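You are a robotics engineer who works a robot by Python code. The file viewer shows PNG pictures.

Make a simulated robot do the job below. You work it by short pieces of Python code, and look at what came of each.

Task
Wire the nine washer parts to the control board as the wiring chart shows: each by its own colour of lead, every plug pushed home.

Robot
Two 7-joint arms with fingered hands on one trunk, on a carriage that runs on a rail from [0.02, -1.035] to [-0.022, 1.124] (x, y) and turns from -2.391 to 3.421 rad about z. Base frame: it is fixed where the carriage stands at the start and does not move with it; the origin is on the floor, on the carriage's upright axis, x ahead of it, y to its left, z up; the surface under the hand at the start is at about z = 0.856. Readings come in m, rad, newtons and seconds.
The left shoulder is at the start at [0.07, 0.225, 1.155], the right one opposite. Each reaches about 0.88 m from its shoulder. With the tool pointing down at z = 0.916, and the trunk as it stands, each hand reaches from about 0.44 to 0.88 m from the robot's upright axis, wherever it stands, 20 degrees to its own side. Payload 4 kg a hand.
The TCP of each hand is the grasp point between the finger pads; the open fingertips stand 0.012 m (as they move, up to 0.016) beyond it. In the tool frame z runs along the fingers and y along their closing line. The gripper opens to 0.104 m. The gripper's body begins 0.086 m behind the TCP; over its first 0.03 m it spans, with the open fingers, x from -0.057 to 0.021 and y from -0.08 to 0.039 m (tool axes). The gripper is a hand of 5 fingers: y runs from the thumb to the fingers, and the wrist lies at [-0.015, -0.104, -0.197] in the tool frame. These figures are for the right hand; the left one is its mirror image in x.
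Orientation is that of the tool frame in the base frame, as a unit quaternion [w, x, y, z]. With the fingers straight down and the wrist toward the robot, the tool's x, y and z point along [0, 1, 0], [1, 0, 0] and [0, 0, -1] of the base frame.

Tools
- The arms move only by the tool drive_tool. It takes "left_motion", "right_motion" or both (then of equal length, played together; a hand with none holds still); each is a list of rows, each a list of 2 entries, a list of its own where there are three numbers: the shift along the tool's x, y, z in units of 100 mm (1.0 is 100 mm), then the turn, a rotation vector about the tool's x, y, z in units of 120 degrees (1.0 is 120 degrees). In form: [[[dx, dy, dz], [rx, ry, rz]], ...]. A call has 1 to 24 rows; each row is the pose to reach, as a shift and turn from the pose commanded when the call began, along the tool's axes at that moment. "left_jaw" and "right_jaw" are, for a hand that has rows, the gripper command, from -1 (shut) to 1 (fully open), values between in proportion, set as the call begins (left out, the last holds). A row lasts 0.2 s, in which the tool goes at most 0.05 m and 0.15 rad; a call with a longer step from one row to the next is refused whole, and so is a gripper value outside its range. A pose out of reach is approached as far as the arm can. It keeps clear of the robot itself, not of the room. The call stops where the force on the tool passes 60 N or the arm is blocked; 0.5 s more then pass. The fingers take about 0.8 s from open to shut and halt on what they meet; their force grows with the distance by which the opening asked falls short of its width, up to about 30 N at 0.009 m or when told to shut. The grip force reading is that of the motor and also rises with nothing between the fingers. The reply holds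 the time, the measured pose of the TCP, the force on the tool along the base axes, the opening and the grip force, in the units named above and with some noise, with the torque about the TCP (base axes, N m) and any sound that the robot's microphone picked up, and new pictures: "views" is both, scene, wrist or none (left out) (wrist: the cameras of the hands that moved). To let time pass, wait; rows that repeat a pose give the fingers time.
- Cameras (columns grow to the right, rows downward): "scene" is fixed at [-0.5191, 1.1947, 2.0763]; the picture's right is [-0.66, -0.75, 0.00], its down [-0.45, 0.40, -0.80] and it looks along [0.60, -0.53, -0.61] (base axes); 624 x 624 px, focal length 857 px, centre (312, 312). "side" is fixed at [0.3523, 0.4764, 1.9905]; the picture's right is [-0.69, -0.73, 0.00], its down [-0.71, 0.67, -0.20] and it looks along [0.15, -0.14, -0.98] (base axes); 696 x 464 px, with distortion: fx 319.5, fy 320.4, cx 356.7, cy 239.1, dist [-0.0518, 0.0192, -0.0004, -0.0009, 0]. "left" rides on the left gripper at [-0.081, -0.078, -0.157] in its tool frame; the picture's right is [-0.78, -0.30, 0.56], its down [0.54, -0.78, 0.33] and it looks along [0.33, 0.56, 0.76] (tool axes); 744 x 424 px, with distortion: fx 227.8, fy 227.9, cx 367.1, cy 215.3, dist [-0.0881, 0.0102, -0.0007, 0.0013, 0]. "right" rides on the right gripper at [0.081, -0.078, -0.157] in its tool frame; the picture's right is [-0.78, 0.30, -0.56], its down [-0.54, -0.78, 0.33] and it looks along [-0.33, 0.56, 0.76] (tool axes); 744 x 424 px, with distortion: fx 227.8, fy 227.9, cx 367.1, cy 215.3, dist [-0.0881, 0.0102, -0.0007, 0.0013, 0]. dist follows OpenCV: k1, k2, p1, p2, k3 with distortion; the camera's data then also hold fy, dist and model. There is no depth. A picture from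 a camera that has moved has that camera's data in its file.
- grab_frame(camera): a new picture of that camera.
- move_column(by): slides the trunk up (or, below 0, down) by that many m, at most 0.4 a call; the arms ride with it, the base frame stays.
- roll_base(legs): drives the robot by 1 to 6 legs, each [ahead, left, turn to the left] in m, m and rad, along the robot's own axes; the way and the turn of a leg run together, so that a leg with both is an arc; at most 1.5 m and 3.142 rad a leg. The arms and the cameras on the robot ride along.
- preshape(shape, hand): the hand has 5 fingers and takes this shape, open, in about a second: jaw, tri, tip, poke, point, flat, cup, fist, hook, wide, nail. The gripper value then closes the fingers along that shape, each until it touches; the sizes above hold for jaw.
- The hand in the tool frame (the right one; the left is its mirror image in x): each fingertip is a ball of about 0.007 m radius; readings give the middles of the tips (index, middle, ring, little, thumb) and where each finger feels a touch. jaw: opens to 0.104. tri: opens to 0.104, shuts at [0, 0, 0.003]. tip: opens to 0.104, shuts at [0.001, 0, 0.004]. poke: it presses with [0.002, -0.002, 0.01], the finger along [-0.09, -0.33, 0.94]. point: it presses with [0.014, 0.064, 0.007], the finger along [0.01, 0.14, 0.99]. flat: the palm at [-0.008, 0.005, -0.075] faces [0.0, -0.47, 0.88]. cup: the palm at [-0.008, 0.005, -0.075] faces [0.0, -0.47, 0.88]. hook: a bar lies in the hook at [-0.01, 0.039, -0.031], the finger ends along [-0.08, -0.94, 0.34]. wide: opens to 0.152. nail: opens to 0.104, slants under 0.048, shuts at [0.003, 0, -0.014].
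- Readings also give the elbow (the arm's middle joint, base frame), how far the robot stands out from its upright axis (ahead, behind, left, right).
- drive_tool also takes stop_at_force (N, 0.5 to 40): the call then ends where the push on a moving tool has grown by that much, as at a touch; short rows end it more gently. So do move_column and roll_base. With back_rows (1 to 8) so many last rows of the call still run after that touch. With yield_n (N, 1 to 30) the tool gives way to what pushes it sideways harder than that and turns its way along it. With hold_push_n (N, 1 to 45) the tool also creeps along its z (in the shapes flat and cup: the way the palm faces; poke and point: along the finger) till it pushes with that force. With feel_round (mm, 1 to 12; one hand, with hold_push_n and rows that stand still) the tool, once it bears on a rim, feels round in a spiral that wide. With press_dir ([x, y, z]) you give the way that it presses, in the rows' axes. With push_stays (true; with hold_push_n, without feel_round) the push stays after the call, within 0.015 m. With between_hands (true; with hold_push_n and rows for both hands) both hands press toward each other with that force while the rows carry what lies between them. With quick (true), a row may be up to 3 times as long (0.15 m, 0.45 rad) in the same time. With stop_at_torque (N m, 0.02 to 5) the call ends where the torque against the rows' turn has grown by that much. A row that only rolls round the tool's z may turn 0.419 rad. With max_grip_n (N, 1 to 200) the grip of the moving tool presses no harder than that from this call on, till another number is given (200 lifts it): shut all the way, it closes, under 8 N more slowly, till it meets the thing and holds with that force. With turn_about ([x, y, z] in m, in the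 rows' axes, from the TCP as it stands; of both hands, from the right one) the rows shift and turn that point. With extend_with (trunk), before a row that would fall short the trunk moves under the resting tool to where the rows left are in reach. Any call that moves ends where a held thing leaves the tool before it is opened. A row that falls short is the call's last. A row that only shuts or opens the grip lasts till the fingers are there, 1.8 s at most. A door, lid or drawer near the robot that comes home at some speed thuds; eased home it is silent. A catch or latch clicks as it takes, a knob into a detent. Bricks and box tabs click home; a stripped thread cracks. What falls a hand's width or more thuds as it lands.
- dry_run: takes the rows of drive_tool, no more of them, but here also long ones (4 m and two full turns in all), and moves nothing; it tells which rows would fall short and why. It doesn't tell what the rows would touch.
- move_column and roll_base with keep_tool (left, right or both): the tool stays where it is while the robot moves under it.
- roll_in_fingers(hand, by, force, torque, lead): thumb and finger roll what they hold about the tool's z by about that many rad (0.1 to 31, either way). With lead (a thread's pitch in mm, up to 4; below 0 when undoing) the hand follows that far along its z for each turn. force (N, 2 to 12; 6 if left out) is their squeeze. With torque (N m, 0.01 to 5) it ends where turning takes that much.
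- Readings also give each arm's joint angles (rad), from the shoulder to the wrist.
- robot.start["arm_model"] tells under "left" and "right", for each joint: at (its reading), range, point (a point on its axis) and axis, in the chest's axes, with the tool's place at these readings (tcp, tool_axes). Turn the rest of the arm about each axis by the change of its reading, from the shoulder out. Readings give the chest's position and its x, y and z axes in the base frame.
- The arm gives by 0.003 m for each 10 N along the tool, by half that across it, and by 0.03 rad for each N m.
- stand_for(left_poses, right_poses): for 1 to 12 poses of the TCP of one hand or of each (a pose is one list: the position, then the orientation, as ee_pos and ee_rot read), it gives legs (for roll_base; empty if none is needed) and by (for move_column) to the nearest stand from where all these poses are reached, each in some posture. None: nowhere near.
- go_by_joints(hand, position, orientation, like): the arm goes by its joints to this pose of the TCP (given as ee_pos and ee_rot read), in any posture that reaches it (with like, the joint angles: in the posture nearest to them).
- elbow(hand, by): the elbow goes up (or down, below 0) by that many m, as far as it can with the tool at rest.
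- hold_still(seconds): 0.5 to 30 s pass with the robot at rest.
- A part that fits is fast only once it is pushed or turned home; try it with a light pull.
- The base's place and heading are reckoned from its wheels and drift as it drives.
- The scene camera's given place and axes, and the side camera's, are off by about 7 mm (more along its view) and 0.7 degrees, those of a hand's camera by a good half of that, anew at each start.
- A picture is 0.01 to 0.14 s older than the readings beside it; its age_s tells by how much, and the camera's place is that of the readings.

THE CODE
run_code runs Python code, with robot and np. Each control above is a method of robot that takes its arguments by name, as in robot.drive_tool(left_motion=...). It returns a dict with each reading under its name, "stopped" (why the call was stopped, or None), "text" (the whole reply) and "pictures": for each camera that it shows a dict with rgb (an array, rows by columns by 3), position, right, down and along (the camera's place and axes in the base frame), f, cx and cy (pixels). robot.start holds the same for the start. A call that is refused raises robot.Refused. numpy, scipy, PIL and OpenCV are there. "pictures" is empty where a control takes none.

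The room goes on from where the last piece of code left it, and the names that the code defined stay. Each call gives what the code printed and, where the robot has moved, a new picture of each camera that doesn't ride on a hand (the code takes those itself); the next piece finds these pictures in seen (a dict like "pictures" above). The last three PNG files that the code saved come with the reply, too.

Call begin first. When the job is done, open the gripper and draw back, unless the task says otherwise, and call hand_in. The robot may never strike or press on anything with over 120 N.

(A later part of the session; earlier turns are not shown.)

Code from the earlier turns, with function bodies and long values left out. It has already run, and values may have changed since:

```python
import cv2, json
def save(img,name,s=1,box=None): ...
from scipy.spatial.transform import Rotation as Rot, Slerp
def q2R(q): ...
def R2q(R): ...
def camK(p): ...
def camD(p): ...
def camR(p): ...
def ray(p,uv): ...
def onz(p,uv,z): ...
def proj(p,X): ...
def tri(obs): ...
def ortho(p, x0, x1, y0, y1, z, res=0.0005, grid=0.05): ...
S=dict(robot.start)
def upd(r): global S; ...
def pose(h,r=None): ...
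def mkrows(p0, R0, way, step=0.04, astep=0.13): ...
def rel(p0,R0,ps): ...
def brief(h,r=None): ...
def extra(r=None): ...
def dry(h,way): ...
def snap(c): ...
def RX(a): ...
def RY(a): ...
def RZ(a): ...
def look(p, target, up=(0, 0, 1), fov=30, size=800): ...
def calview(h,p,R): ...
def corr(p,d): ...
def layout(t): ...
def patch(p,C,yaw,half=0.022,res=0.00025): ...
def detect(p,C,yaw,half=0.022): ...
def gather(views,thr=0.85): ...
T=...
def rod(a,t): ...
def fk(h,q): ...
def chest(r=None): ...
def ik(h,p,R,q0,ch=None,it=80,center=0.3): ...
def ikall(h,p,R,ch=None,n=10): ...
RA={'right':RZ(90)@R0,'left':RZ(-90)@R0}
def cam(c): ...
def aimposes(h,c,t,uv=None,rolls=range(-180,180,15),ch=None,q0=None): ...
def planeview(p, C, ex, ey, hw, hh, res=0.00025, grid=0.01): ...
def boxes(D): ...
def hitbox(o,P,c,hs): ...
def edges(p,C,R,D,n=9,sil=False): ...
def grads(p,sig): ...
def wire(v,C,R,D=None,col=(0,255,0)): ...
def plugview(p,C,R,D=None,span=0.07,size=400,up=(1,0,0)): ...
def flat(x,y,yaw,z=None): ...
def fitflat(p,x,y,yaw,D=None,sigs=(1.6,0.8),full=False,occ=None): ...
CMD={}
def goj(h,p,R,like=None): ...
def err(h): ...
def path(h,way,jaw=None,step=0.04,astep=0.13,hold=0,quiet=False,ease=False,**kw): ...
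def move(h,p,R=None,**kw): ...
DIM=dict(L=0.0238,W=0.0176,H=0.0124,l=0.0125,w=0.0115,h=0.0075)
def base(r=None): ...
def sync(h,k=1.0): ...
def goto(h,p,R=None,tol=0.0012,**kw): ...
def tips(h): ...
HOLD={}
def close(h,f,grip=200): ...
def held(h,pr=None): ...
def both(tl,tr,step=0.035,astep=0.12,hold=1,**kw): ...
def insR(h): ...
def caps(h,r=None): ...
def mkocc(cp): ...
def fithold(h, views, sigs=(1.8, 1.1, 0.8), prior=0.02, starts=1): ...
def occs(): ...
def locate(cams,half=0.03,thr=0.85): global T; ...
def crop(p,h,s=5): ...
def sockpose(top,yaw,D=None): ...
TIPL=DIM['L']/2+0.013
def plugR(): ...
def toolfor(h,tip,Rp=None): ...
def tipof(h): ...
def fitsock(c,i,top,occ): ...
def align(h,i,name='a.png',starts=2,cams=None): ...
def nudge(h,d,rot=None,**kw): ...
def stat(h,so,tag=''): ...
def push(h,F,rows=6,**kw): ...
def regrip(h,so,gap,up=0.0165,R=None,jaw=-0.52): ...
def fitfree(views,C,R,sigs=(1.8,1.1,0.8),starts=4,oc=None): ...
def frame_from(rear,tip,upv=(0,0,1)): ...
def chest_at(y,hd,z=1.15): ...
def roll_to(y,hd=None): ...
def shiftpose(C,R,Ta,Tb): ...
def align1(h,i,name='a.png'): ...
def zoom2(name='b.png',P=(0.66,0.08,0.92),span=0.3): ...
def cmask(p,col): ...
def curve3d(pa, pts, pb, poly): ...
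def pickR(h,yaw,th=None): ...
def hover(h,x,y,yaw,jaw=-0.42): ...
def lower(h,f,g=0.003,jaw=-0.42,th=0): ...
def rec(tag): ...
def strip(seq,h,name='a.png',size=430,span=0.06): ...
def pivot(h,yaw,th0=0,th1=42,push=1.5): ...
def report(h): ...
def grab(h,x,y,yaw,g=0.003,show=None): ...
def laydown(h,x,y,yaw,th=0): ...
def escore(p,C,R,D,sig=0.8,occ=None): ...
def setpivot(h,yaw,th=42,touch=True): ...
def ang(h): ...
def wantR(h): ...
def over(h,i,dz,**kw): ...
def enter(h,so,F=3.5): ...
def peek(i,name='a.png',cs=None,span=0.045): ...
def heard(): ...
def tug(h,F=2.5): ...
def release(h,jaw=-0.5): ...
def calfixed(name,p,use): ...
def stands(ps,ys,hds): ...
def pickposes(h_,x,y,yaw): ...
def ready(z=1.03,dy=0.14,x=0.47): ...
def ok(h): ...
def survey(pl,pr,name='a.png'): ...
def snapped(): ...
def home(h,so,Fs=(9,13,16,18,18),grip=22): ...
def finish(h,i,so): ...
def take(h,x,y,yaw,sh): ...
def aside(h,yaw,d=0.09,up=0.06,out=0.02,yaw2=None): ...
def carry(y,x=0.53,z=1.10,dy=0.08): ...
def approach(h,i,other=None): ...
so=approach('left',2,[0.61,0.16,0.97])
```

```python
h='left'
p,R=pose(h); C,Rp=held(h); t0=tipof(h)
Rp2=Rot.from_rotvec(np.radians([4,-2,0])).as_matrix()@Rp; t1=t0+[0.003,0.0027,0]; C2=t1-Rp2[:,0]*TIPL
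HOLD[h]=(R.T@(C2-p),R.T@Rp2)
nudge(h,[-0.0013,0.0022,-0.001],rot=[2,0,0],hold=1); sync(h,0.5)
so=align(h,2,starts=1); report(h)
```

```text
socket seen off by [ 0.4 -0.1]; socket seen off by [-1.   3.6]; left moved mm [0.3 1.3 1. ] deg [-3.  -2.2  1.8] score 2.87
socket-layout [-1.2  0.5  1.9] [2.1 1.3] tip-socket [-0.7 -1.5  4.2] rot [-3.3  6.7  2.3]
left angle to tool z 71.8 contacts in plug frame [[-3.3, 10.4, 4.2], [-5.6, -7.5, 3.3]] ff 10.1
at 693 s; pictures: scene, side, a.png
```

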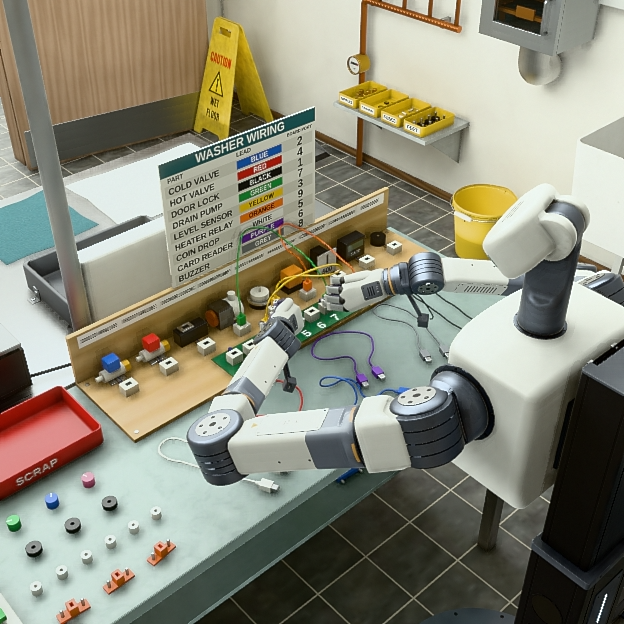

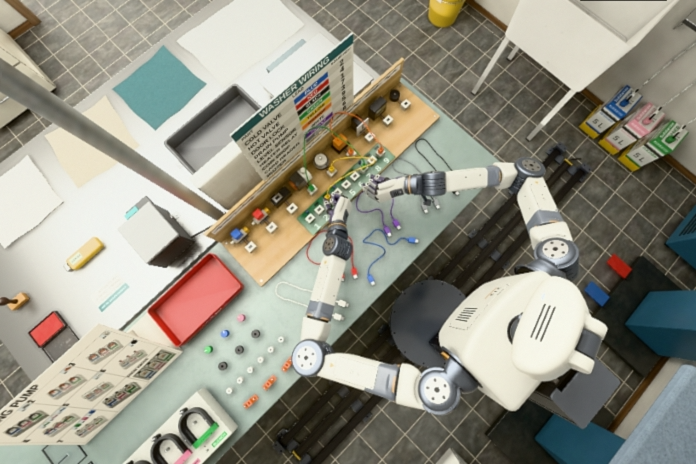

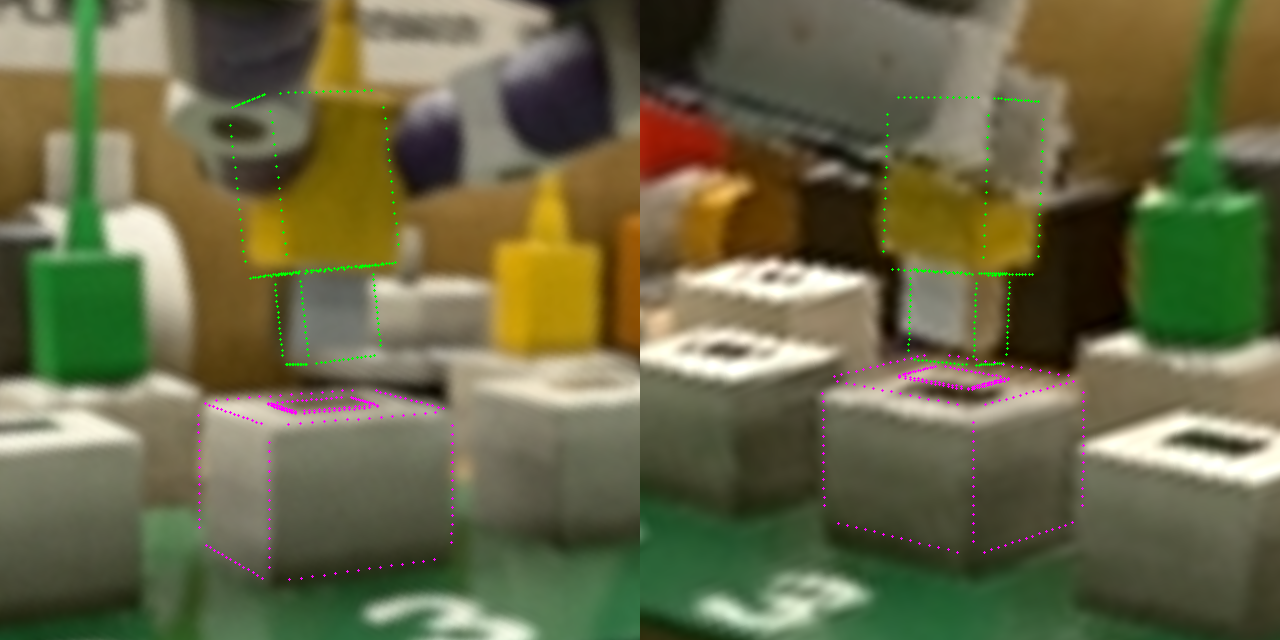

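```python
print(finish('left',2,so+[0,-0.0008,-0.002]))
```

```text
above tip-socket [-0.2 -2.9  1.8] F [-0.1, 0.0, -0.6] w 0.0115 ff 10.2 [[-0.0007, 0.009, 0.0031], None, None, None, [-0.0013, -0.0089, 0.0017]] [] 
in tip-socket [ 0.7 -2.  -3.9] F [-0.6, -1.1, 1.4] w 0.0111 ff 10.1 [[-0.0007, 0.0094, 0.003], None, None, None, [-0.0005, -0.0087, 0.002]] [] stopped in row 7 (left hand): the force on the tool changed by as much as was asked; the c
in by 3.9
9 tip-socket [-0.8 -1.6 -7.1] F [-0.4, -0.94, 4.15] w 0.0097 ff 21.8 [[-0.0014, 0.0099, 0.0029], None, None, None, [0.0004, -0.0072, 0.0024]] [] 
13 tip-socket [-0.8 -1.3 -9.8] F [-0.52, -1.01, 10.17] w 0.0097 ff 22.2 [[-0.0011, 0.01, 0.0036], None, None, None, [0.0013, -0.0083, 0.0016]] [] 
 recentred tip-socket [-0.6 -1.1 -9.5] F [-1.1, -0.5, 10.6] w 0.0097 ff 21.7 [[-0.0003, 0.0099, 0.0035], None, None, None, [0.0, -0.0081, 0.0018]] [] 
16 tip-socket [  0.2  -1.9 -10.1] F [-1.26, -0.65, 13.49] w 0.0097 ff 22.0 [[-0.0012, 0.0106, 0.0025], None, None, None, [0.0001, -0.008, 0.0019]] [] 
 recentred tip-socket [  0.1  -1.8 -10. ] F [-1.9, -0.9, 13.1] w 0.0097 ff 22.4 [[-0.0005, 0.0098, 0.0031], None, None, None, [-0.0001, -0.008, 0.0015]] [] 
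18 tip-socket [ -0.6  -0.1 -12. ] F [-1.99, -0.65, 15.77] w 0.0087 ff 21.6 [[-0.0007, 0.0094, 0.0041], None, None, None, [0.0034, -0.0078, 0.0018]] [] 
 recentred tip-socket [ -0.3  -0.5 -11.9] F [-5.4, 3.6, 13.6] w 0.0085 ff 21.7 [[-0.0007, 0.0091, 0.0026], None, None, None, [0.0028, -0.0082, 0.0018]] [] 
18 tip-socket [ -0.6  -1.5 -13.7] F [-4.92, 3.09, 16.36] w 0.0091 ff 21.7 [[-0.0012, 0.0092, 0.0032], None, None, None, [0.0045, -0.0075, 0.0029]] [] 
 recentred tip-socket [ -0.6  -1.6 -13.7] F [-5.9, 1.2, 14.1] w 0.0091 ff 22.0 [[-0.0014, 0.0102, 0.0027], None, None, None, [0.0037, -0.0073, 0.0019]] [] 
home False
False
at 706 s; pictures: scene, side, a.png
```

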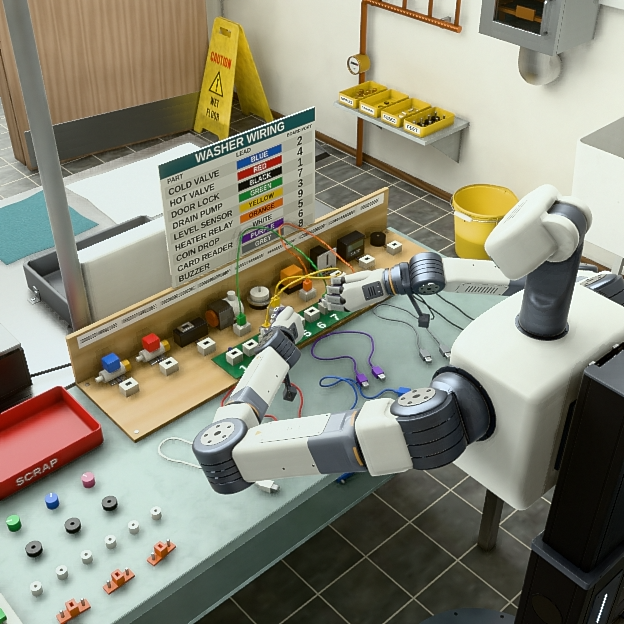

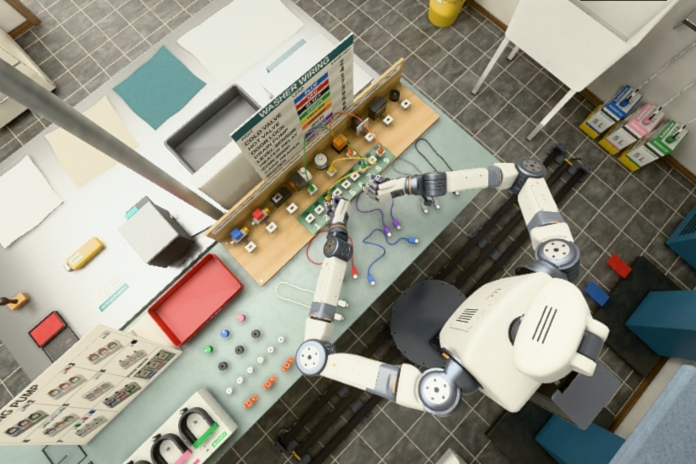

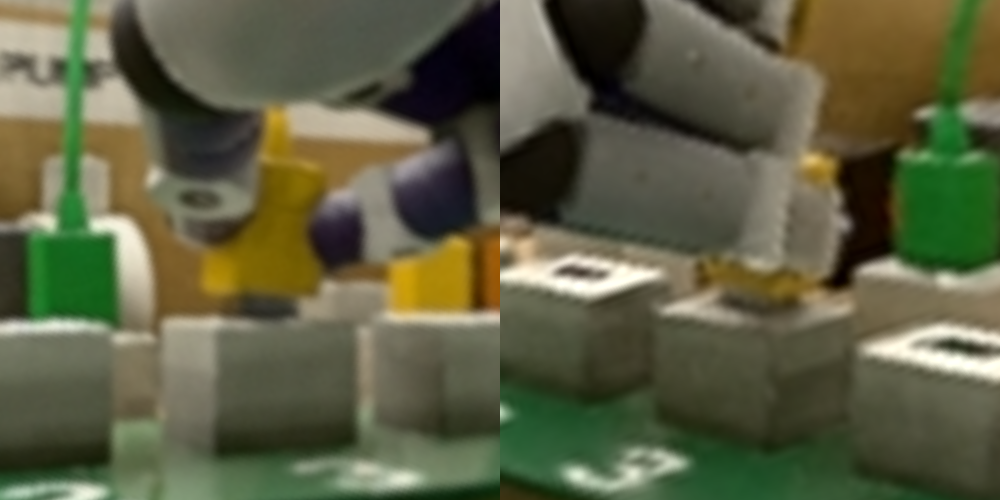

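```python
h='left'; CMD[h]=pose(h)
nudge(h,[-0.003,0.002,0.002],hold=2); stat(h,so,'shift'); r=snapped()
if not r:
    push(h,15,rows=5); stat(h,so,15); r=snapped()
print(r); peek(2)
```

```text
shift tip-socket [ -2.3  -0.5 -15.3] F [-1.55, -1.74, 11.99] w 0.0091 ff 21.9 [[-0.0011, 0.0099, 0.0028], None, None, None, [0.0038, -0.0076, 0.0026]] [] 
15 tip-socket [ -2.6  -0.5 -15.7] F [-0.74, -2.15, 13.66] w 0.0091 ff 22.4 [[-0.002, 0.0101, 0.0032], None, None, None, [0.0043, -0.0065, 0.0016]] [] 
False
at 708 s; pictures: scene, side, a.png
```

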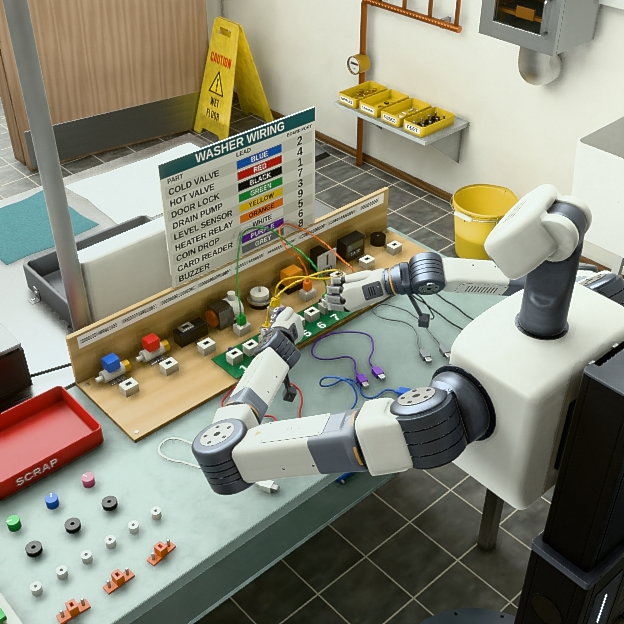

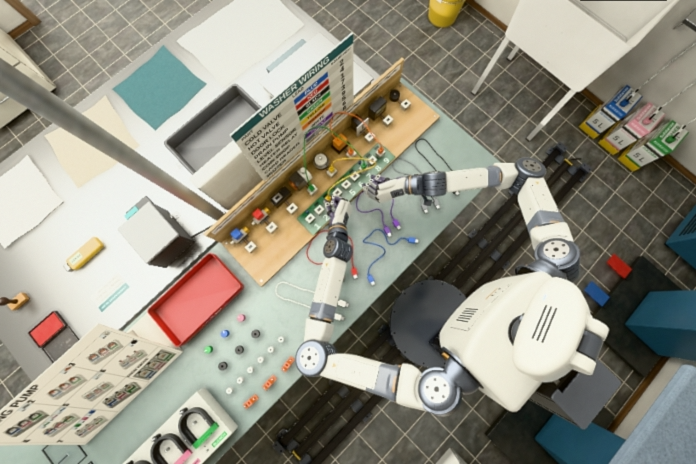

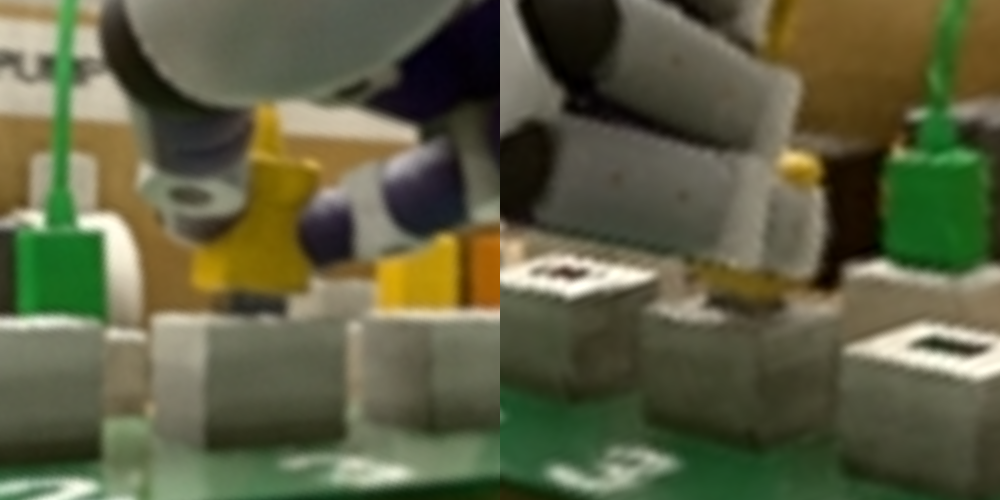

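```python
CMD[h]=pose(h); nudge(h,[0,0,0.004],hold=1); stat(h,so,'eased')
regrip(h,so+[0,0,-0.0015],0.0045)
peek(2,'b.png')
cl,cr=cam('left'),cam('right'); oc=occs()
print(S['left_fingertips'],pose(h)[0],so)
```

```text
eased tip-socket [ -2.4  -0.7 -15. ] F [-0.5, -0.7, 10.6] w 0.0092 ff 21.9 [[-0.001, 0.0104, 0.0037], None, None, None, [0.0032, -0.0081, 0.0027]] [] 
[[0.0, 0.0196, 0.0037], [0.0093, -0.0041, -0.0468], [0.0253, -0.0069, -0.0545], [0.0369, -0.008, -0.0616], [0.0017, -0.0211, 0.003]] [0.6774 0.2927 0.9116] [0.6807 0.2937 0.8914]
at 714 s; pictures: scene, side, b.png
```

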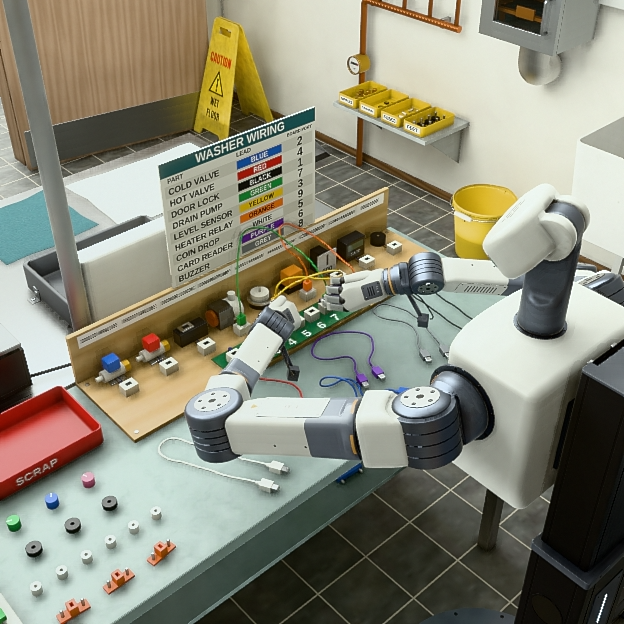

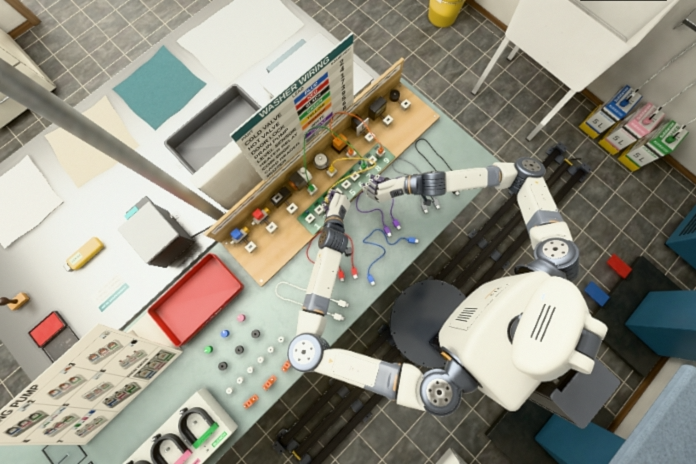

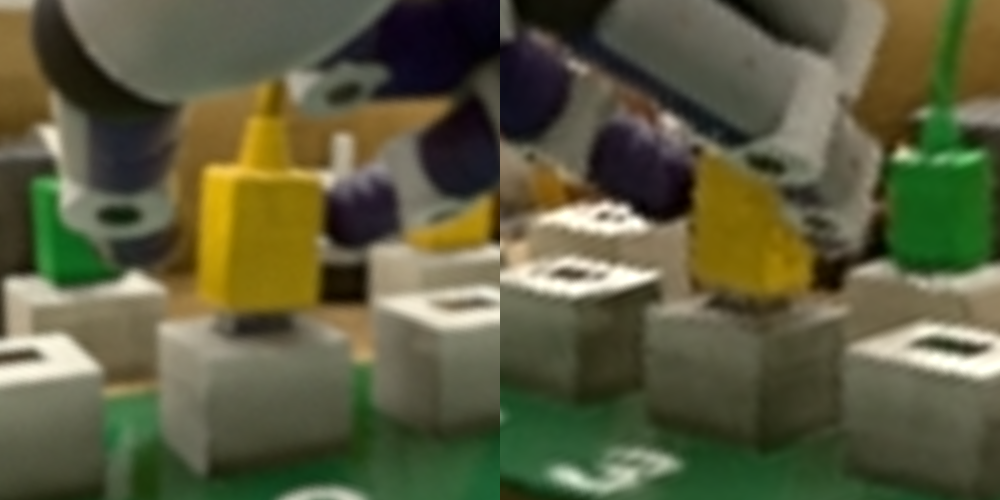

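```python
def seat_fit(h,i,gap,name='a.png'):
    cs=[cam('left'),cam('right')]; oc=occs(); top=layout(T)[i]
    p,R=pose(h); Rp=plugR(); C=top+[0,0,gap+DIM['L']/2]; HOLD[h]=(R.T@(C-p),R.T@Rp)
    D0=dict(DIM); DIM['l']=max(gap,0.0005)
    try: fithold(h,[(c_,pose(h),oc) for c_ in cs],starts=3,prior=0.05)
    finally: DIM.update(D0)
    C,Rp=held(h); tp=[p+R@np.array(S[h+'_fingertips'][k]) for k in(0,4)]; mid=np.mean(tp,0)
    print('plug-layout',((C-top)*1000).round(1),'fingers-plug',((mid-C)*1000).round(1),'rot',np.degrees(Rot.from_matrix(Rp@plugR().T).as_rotvec()).round(1))
    ims=[]
    for c_ in cs:
        v=look(c_,top+[0,0,0.012],(0,0,1),np.degrees(2*np.arctan(0.045/np.linalg.norm(top-c_['position']))),640)
        im=np.ascontiguousarray(wire(v,C,Rp))
        for t_ in tp:
            uv=proj(v,t_)[0]; cv2.circle(im,(int(uv[0]),int(uv[1])),int(0.007*v['f']/np.linalg.norm(t_-v['position'])),(255,0,0),1)
        ims.append(im)
    save(np.hstack(ims),name); return C,mid
C,mid=seat_fit('left',2,0.0043)
```

```text
left moved mm [1.8 1.1 1.4] deg [-1.5  2.6 -1.8] score 3.39
plug-layout [-1.4 -1.2 14.4] fingers-plug [0.1 1.5 6.4] rot [ 1.8 -2.6  1.5]
at 714 s; pictures: a.png
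```

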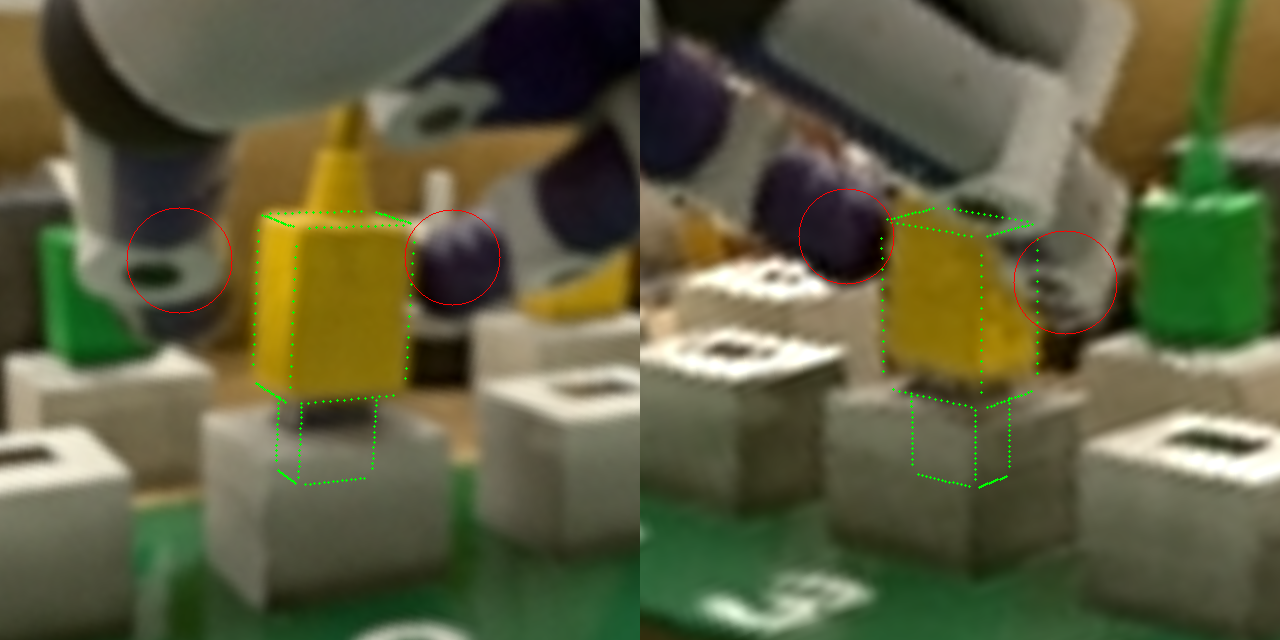

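```python
h='left'
nudge(h,[0.001,-0.0013,0],hold=1)
move(h,CMD[h][0],jaw=-1,hold=3,max_grip_n=8,quiet=True); ok(h)
so2=np.array([C[0],C[1],layout(T)[2][2]])
p,R=pose(h); HOLD[h]=(R.T@(C+[0,0,0.0015]-p),R.T@plugR())
r=home(h,so2,Fs=(10,14,17,19),grip=25); print(r); peek(2)
```

```text
left held 0.0131 7.6 [[-0.0015, 0.0102, 0.004], None, None, None, [0.0002, -0.0083, 0.0032]]
10 tip-socket [  1.    0.7 -10.7] F [-0.28, 0.71, 6.83] w 0.0119 ff 25.0 [[-0.0001, 0.0096, 0.0043], None, None, None, [0.0008, -0.0075, 0.0039]] [] 
14 tip-socket [  1.5   0.3 -12. ] F [0.07, 1.88, 11.76] w 0.0123 ff 25.0 [[0.0, 0.0099, 0.0041], None, None, None, [0.0008, -0.0078, 0.0025]] [] 
 recentred tip-socket [  1.1   0.2 -11.9] F [1.9, 2.1, 12.9] w 0.0119 ff 24.9 [[-0.0007, 0.0101, 0.0038], None, None, None, [0.0005, -0.0081, 0.002]] [] 
17 tip-socket [  1.3   0.2 -12.4] F [1.02, 1.69, 15.23] w 0.0117 ff 25.3 [[0.0001, 0.0104, 0.0037], None, None, None, [0.0012, -0.0071, 0.0035]] [] 
 recentred tip-socket [ -0.5   0.8 -12.2] F [2.3, 2.3, 14.1] w 0.0116 ff 24.8 [[-0.0003, 0.0101, 0.004], None, None, None, [0.0008, -0.0079, 0.0032]] [] 
19 tip-socket [ -1.    0.5 -14.1] F [2.14, 2.44, 15.89] w 0.0116 ff 24.6 [[-0.0002, 0.0105, 0.0033], None, None, None, [0.0032, -0.0084, 0.0015]] [] 
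 recentred tip-socket [ -1.1   0.5 -14.1] F [0.1, 3.3, 15.0] w 0.0116 ff 24.5 [[0.0003, 0.0102, 0.0044], None, None, None, [0.0046, -0.0079, 0.0024]] [] 
False
at 724 s; pictures: scene, side, a.png
```

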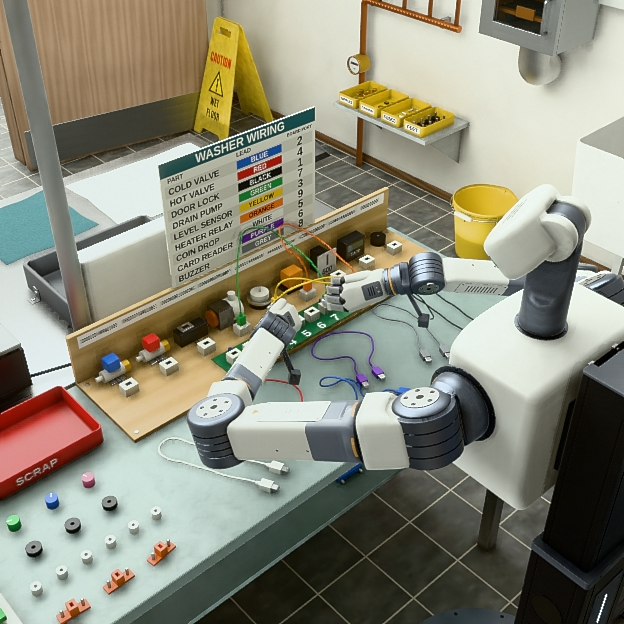

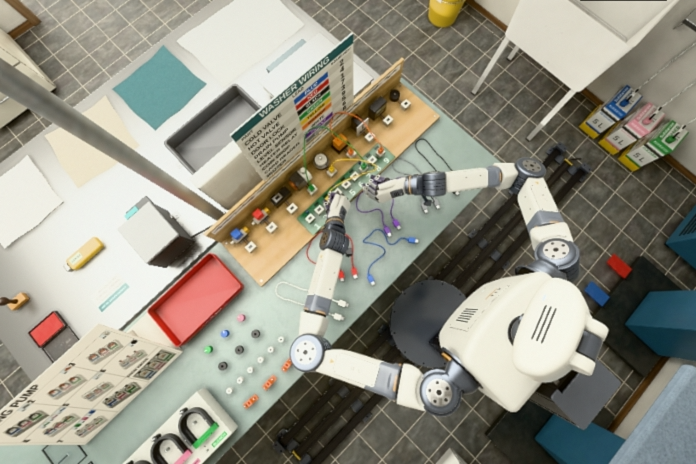

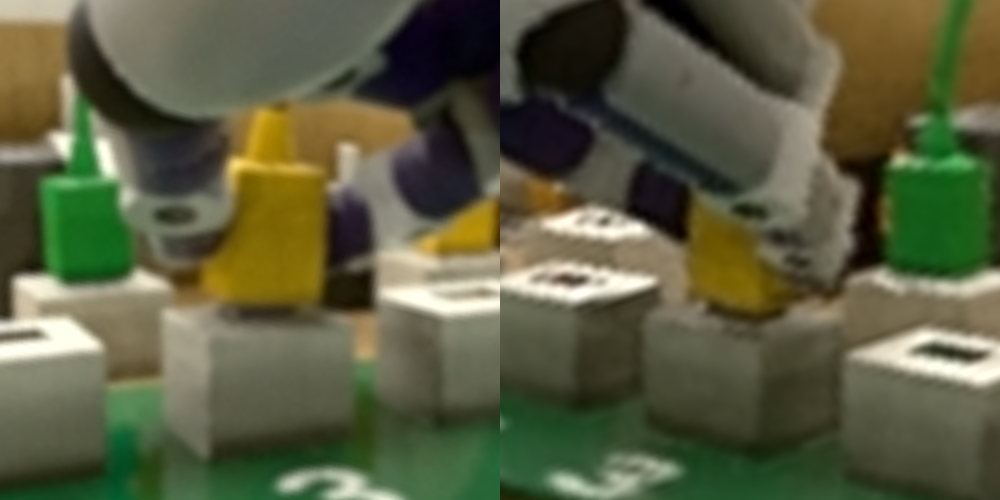

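```python
CMD[h]=pose(h)
nudge(h,[0,0.001,0],hold=1); stat(h,so2,'side'); r=snapped()
for F in(21,24):
    if r: break
    push(h,F,rows=4); stat(h,so2,F); r=snapped()
print(r); peek(2)
```

```text
side tip-socket [ -0.9   0.5 -14. ] F [0.9, 1.7, 14.4] w 0.0116 ff 24.8 [[0.0, 0.0094, 0.0041], None, None, None, [0.0032, -0.0081, 0.0021]] [] 
21 tip-socket [ -1.1   0.4 -16.4] F [0.52, 2.98, 17.23] w 0.0116 ff 24.9 [[0.0004, 0.0102, 0.0041], None, None, None, [0.0053, -0.008, 0.0027]] [] 
24 tip-socket [ -1.    0.8 -18.6] F [-0.59, 3.67, 20.75] w 0.0116 ff 25.3 [[-0.0001, 0.0099, 0.0039], None, None, None, [0.0074, -0.007, 0.002]] [] 
False
at 727 s; pictures: scene, side, a.png
```

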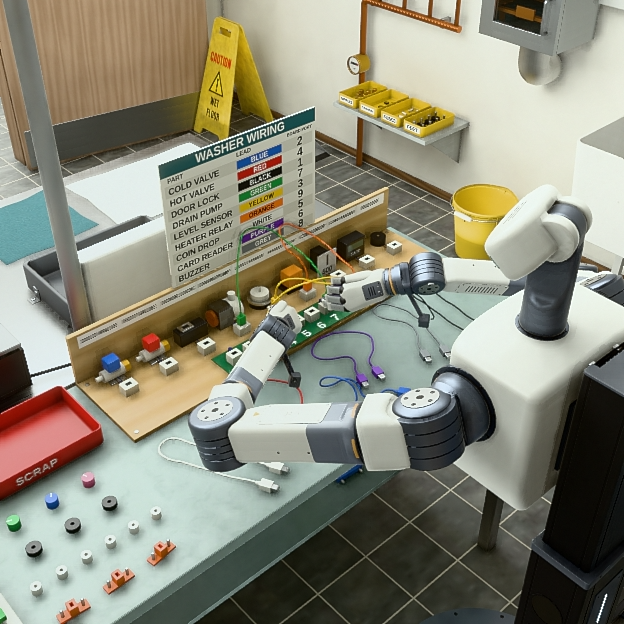

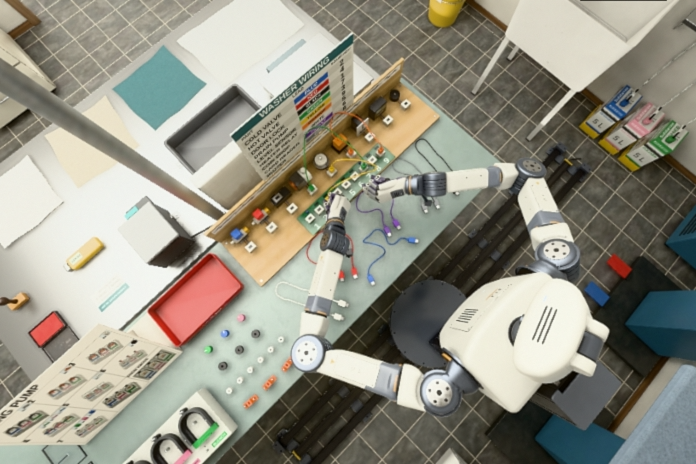

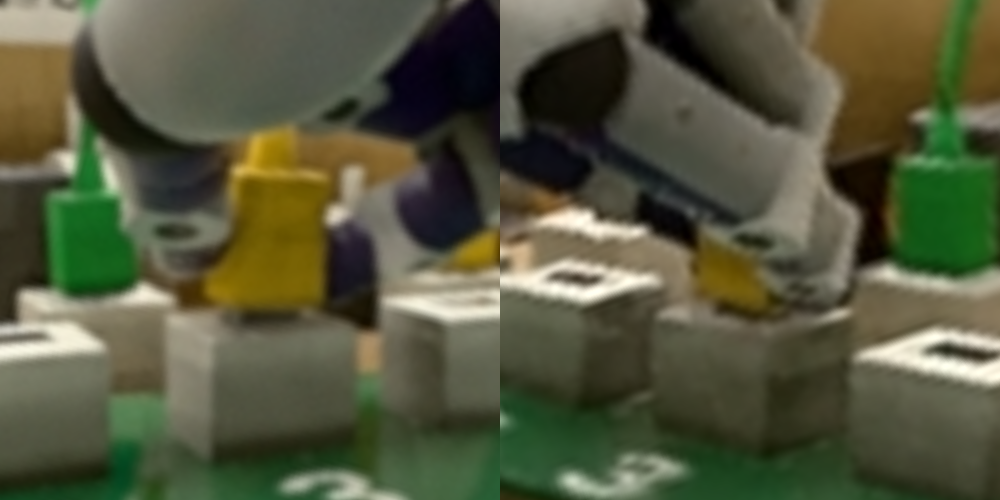

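```python
CMD[h]=pose(h); nudge(h,[0,0.0015,0.002],hold=1); stat(h,so2,'side'); r=snapped()
if not r:
    nudge(h,[0,0,0.006],hold=1); stat(h,so2,'eased'); r=snapped()
    Rn=RZ(np.degrees(T[3]))@RY(-40)@RA[h]
    regrip(h,so2+[0.0,0.0,0],0.003,up=0.018,R=Rn)
    C,mid=seat_fit(h,2,0.003)
```

```text
side tip-socket [ -1.2   0.9 -18.7] F [-1.2, 2.2, 18.8] w 0.0116 ff 25.4 [[-0.0008, 0.0099, 0.0034], None, None, None, [0.0073, -0.0072, 0.0022]] [] 
eased tip-socket [ -1.9   0.8 -17.4] F [-0.4, 1.5, 10.7] w 0.0116 ff 25.0 [[0.0002, 0.0106, 0.0045], None, None, None, [0.0062, -0.0068, 0.0019]] [] 
left moved mm [-0.6  1.4 -0.2] deg [-0.2 -0.2 -2.9] score 3.74
plug-layout [ 0.2 -1.4 15.5] fingers-plug [-1.5  0.8  5.9] rot [2.9 0.2 0.2]
at 734 s; pictures: scene, side, a.png
```

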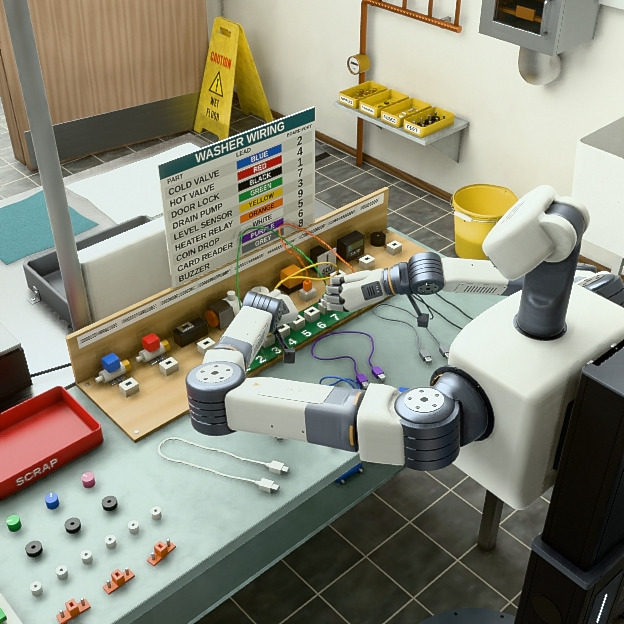

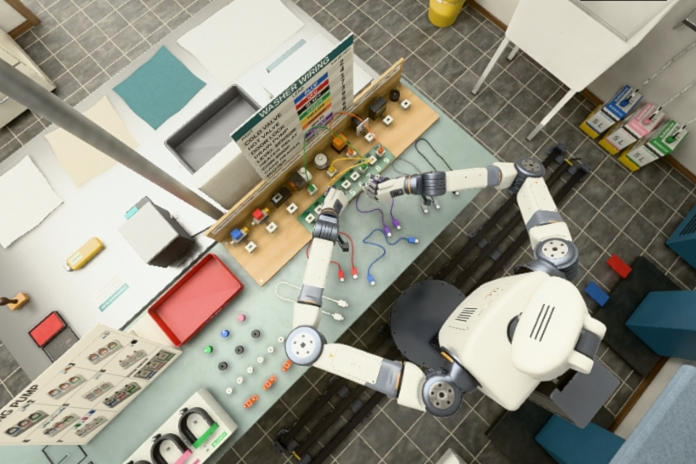

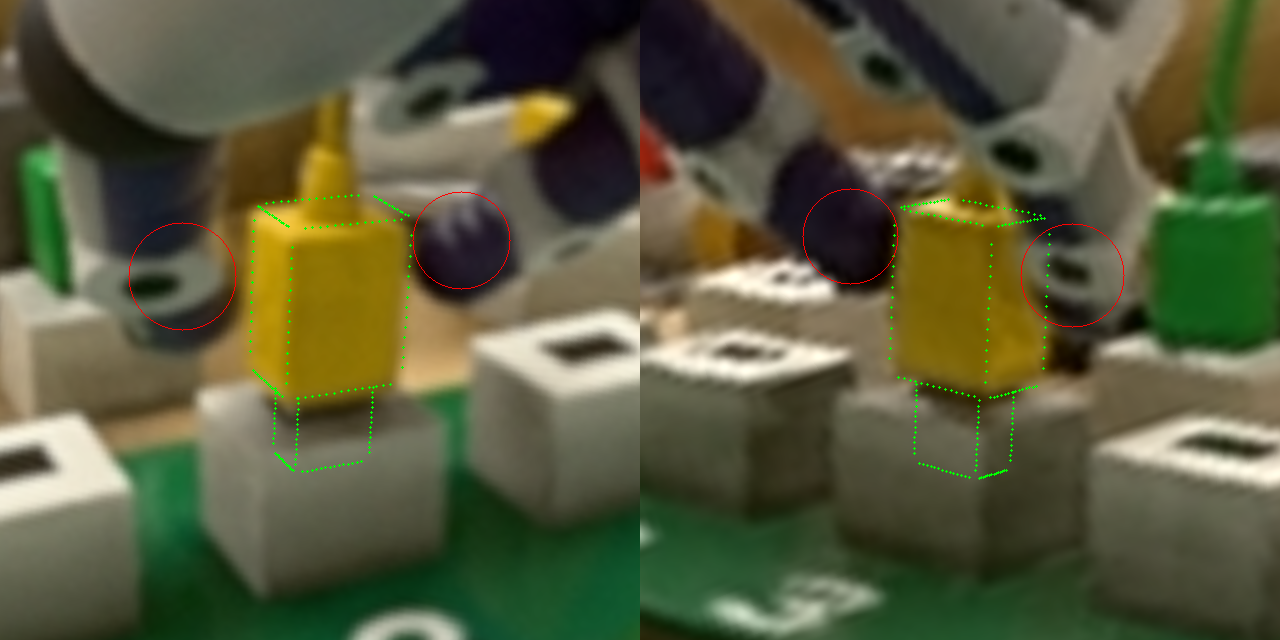

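```python
def force(h): return np.array(S.get(h+'_mean force',S[h+'_wrist_force']))
def home(h,so,Fs=(9,13,16,18,20),grip=24):
    sg=-1 if h=='left' else 1
    move(h,CMD[h][0],jaw=-1,hold=1,max_grip_n=grip,quiet=True)
    if snapped(): return True
    for F in Fs:
        push(h,F,rows=5); stat(h,so,F)
        if snapped(): return True
        if S['stopped']: return False
        for k in range(2):
            f=force(h); e=np.array([f[0],f[1]-sg*0.14*f[2]])
            if np.linalg.norm(e)<1.0: break
            d=np.clip(e*0.0007,-0.002,0.002); CMD[h]=pose(h); nudge(h,[d[0],d[1],0],hold=2); stat(h,so,'  steer')
            if snapped(): return True
    return False
nudge(h,[0.0013,0.0005,0],hold=1)
move(h,CMD[h][0],jaw=-1,hold=3,max_grip_n=8,quiet=True); ok(h)
r=home(h,so2,Fs=(10,14,17,20),grip=26); print(r); peek(2)
```

```text
left held 0.0108 8.1 [[0.0005, 0.0081, 0.0038], None, None, None, [-0.0003, -0.0091, 0.0025]]
10 tip-socket [  1.7   1.7 -12.6] F [-0.74, -0.47, 6.65] w 0.0083 ff 26.1 [[0.0004, 0.0101, 0.0042], None, None, None, [0.0004, -0.0077, 0.0023]] [] 
14 tip-socket [  2.7   0.3 -13.7] F [-1.58, 0.43, 12.14] w 0.0083 ff 25.8 [[0.0003, 0.0101, 0.0034], None, None, None, [0.0008, -0.0082, 0.0031]] [] 
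  steer tip-socket [  1.7   1.  -13.6] F [0.37, -1.47, 12.15] w 0.0083 ff 26.4 [[0.0, 0.0095, 0.0042], None, None, None, [0.0005, -0.008, 0.0022]] [] 
17 tip-socket [  2.    1.5 -15.4] F [-0.28, -1.18, 13.96] w 0.0084 ff 26.2 [[0.0004, 0.0097, 0.0039], None, None, None, [0.0025, -0.0083, 0.0034]] ['heard: snap'] 
True
at 741 s; pictures: scene, side, a.png
```

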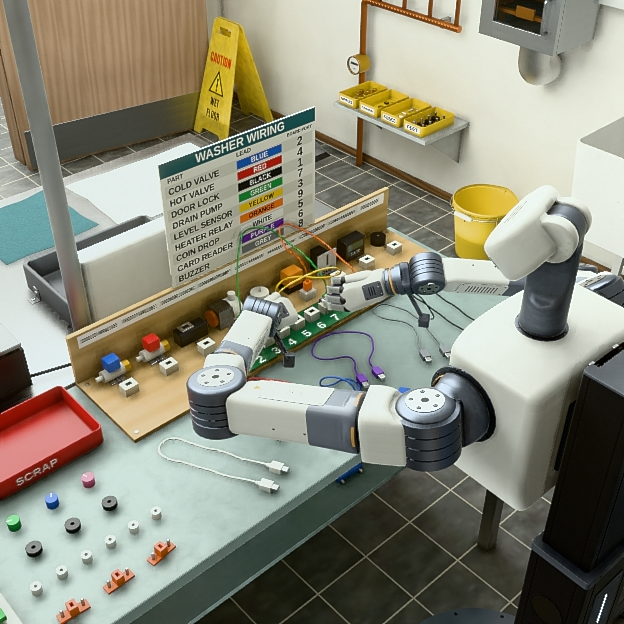

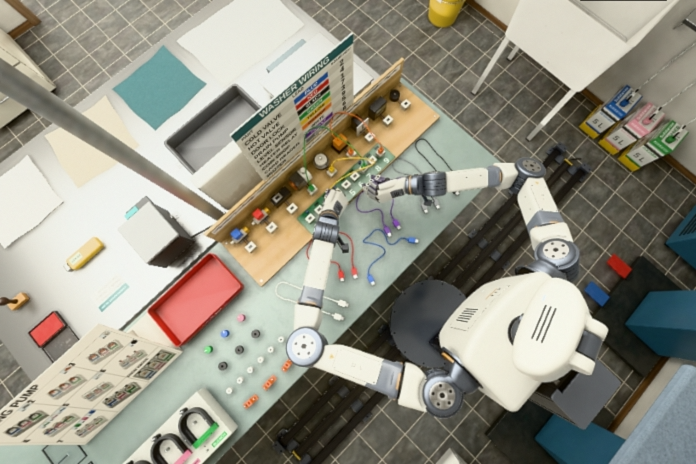

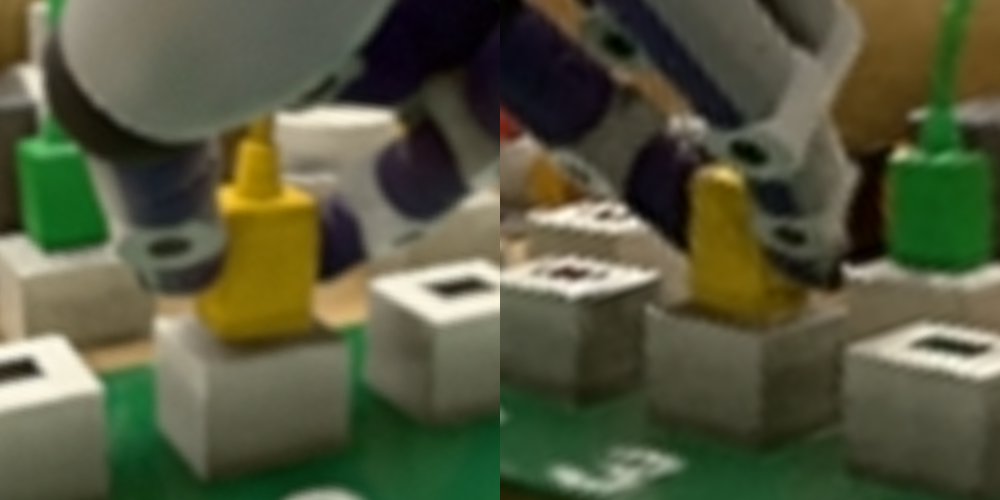

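```python
print(tug('left')); release('left')
both(([0.57,0.30,0.99],RY(-40)@RA['left']),([0.55,0.06,0.99],RY(-40)@RA['right']),step=0.025)
cl,cr=cam('left'),cam('right')
va,vb=[look(c_,(0.71,0.18,0.93),(0,0,1),60,750) for c_ in(cl,cr)]
save(np.hstack([va['rgb'],vb['rgb']]),'a.png')
zoom2('b.png',(0.72,0.19,0.95),0.4)
```

```text
tug: force -2.69 rose mm 1.9 [] steps 8
True
left t 753.6 pos [0.5672, 0.2993, 0.9882] F [-0.5, -0.3, 0.1] M [0.01, -0.01, 0.03] w 0.0274 ff 0.1 stop None
right t 753.6 pos [0.5518, 0.0583, 0.9908] F [0.7, -0.1, -0.1] M [0.02, 0.02, -0.02] w 0.0282 ff 0.1 stop None
at 754 s; pictures: scene, side, a.png, b.png
```

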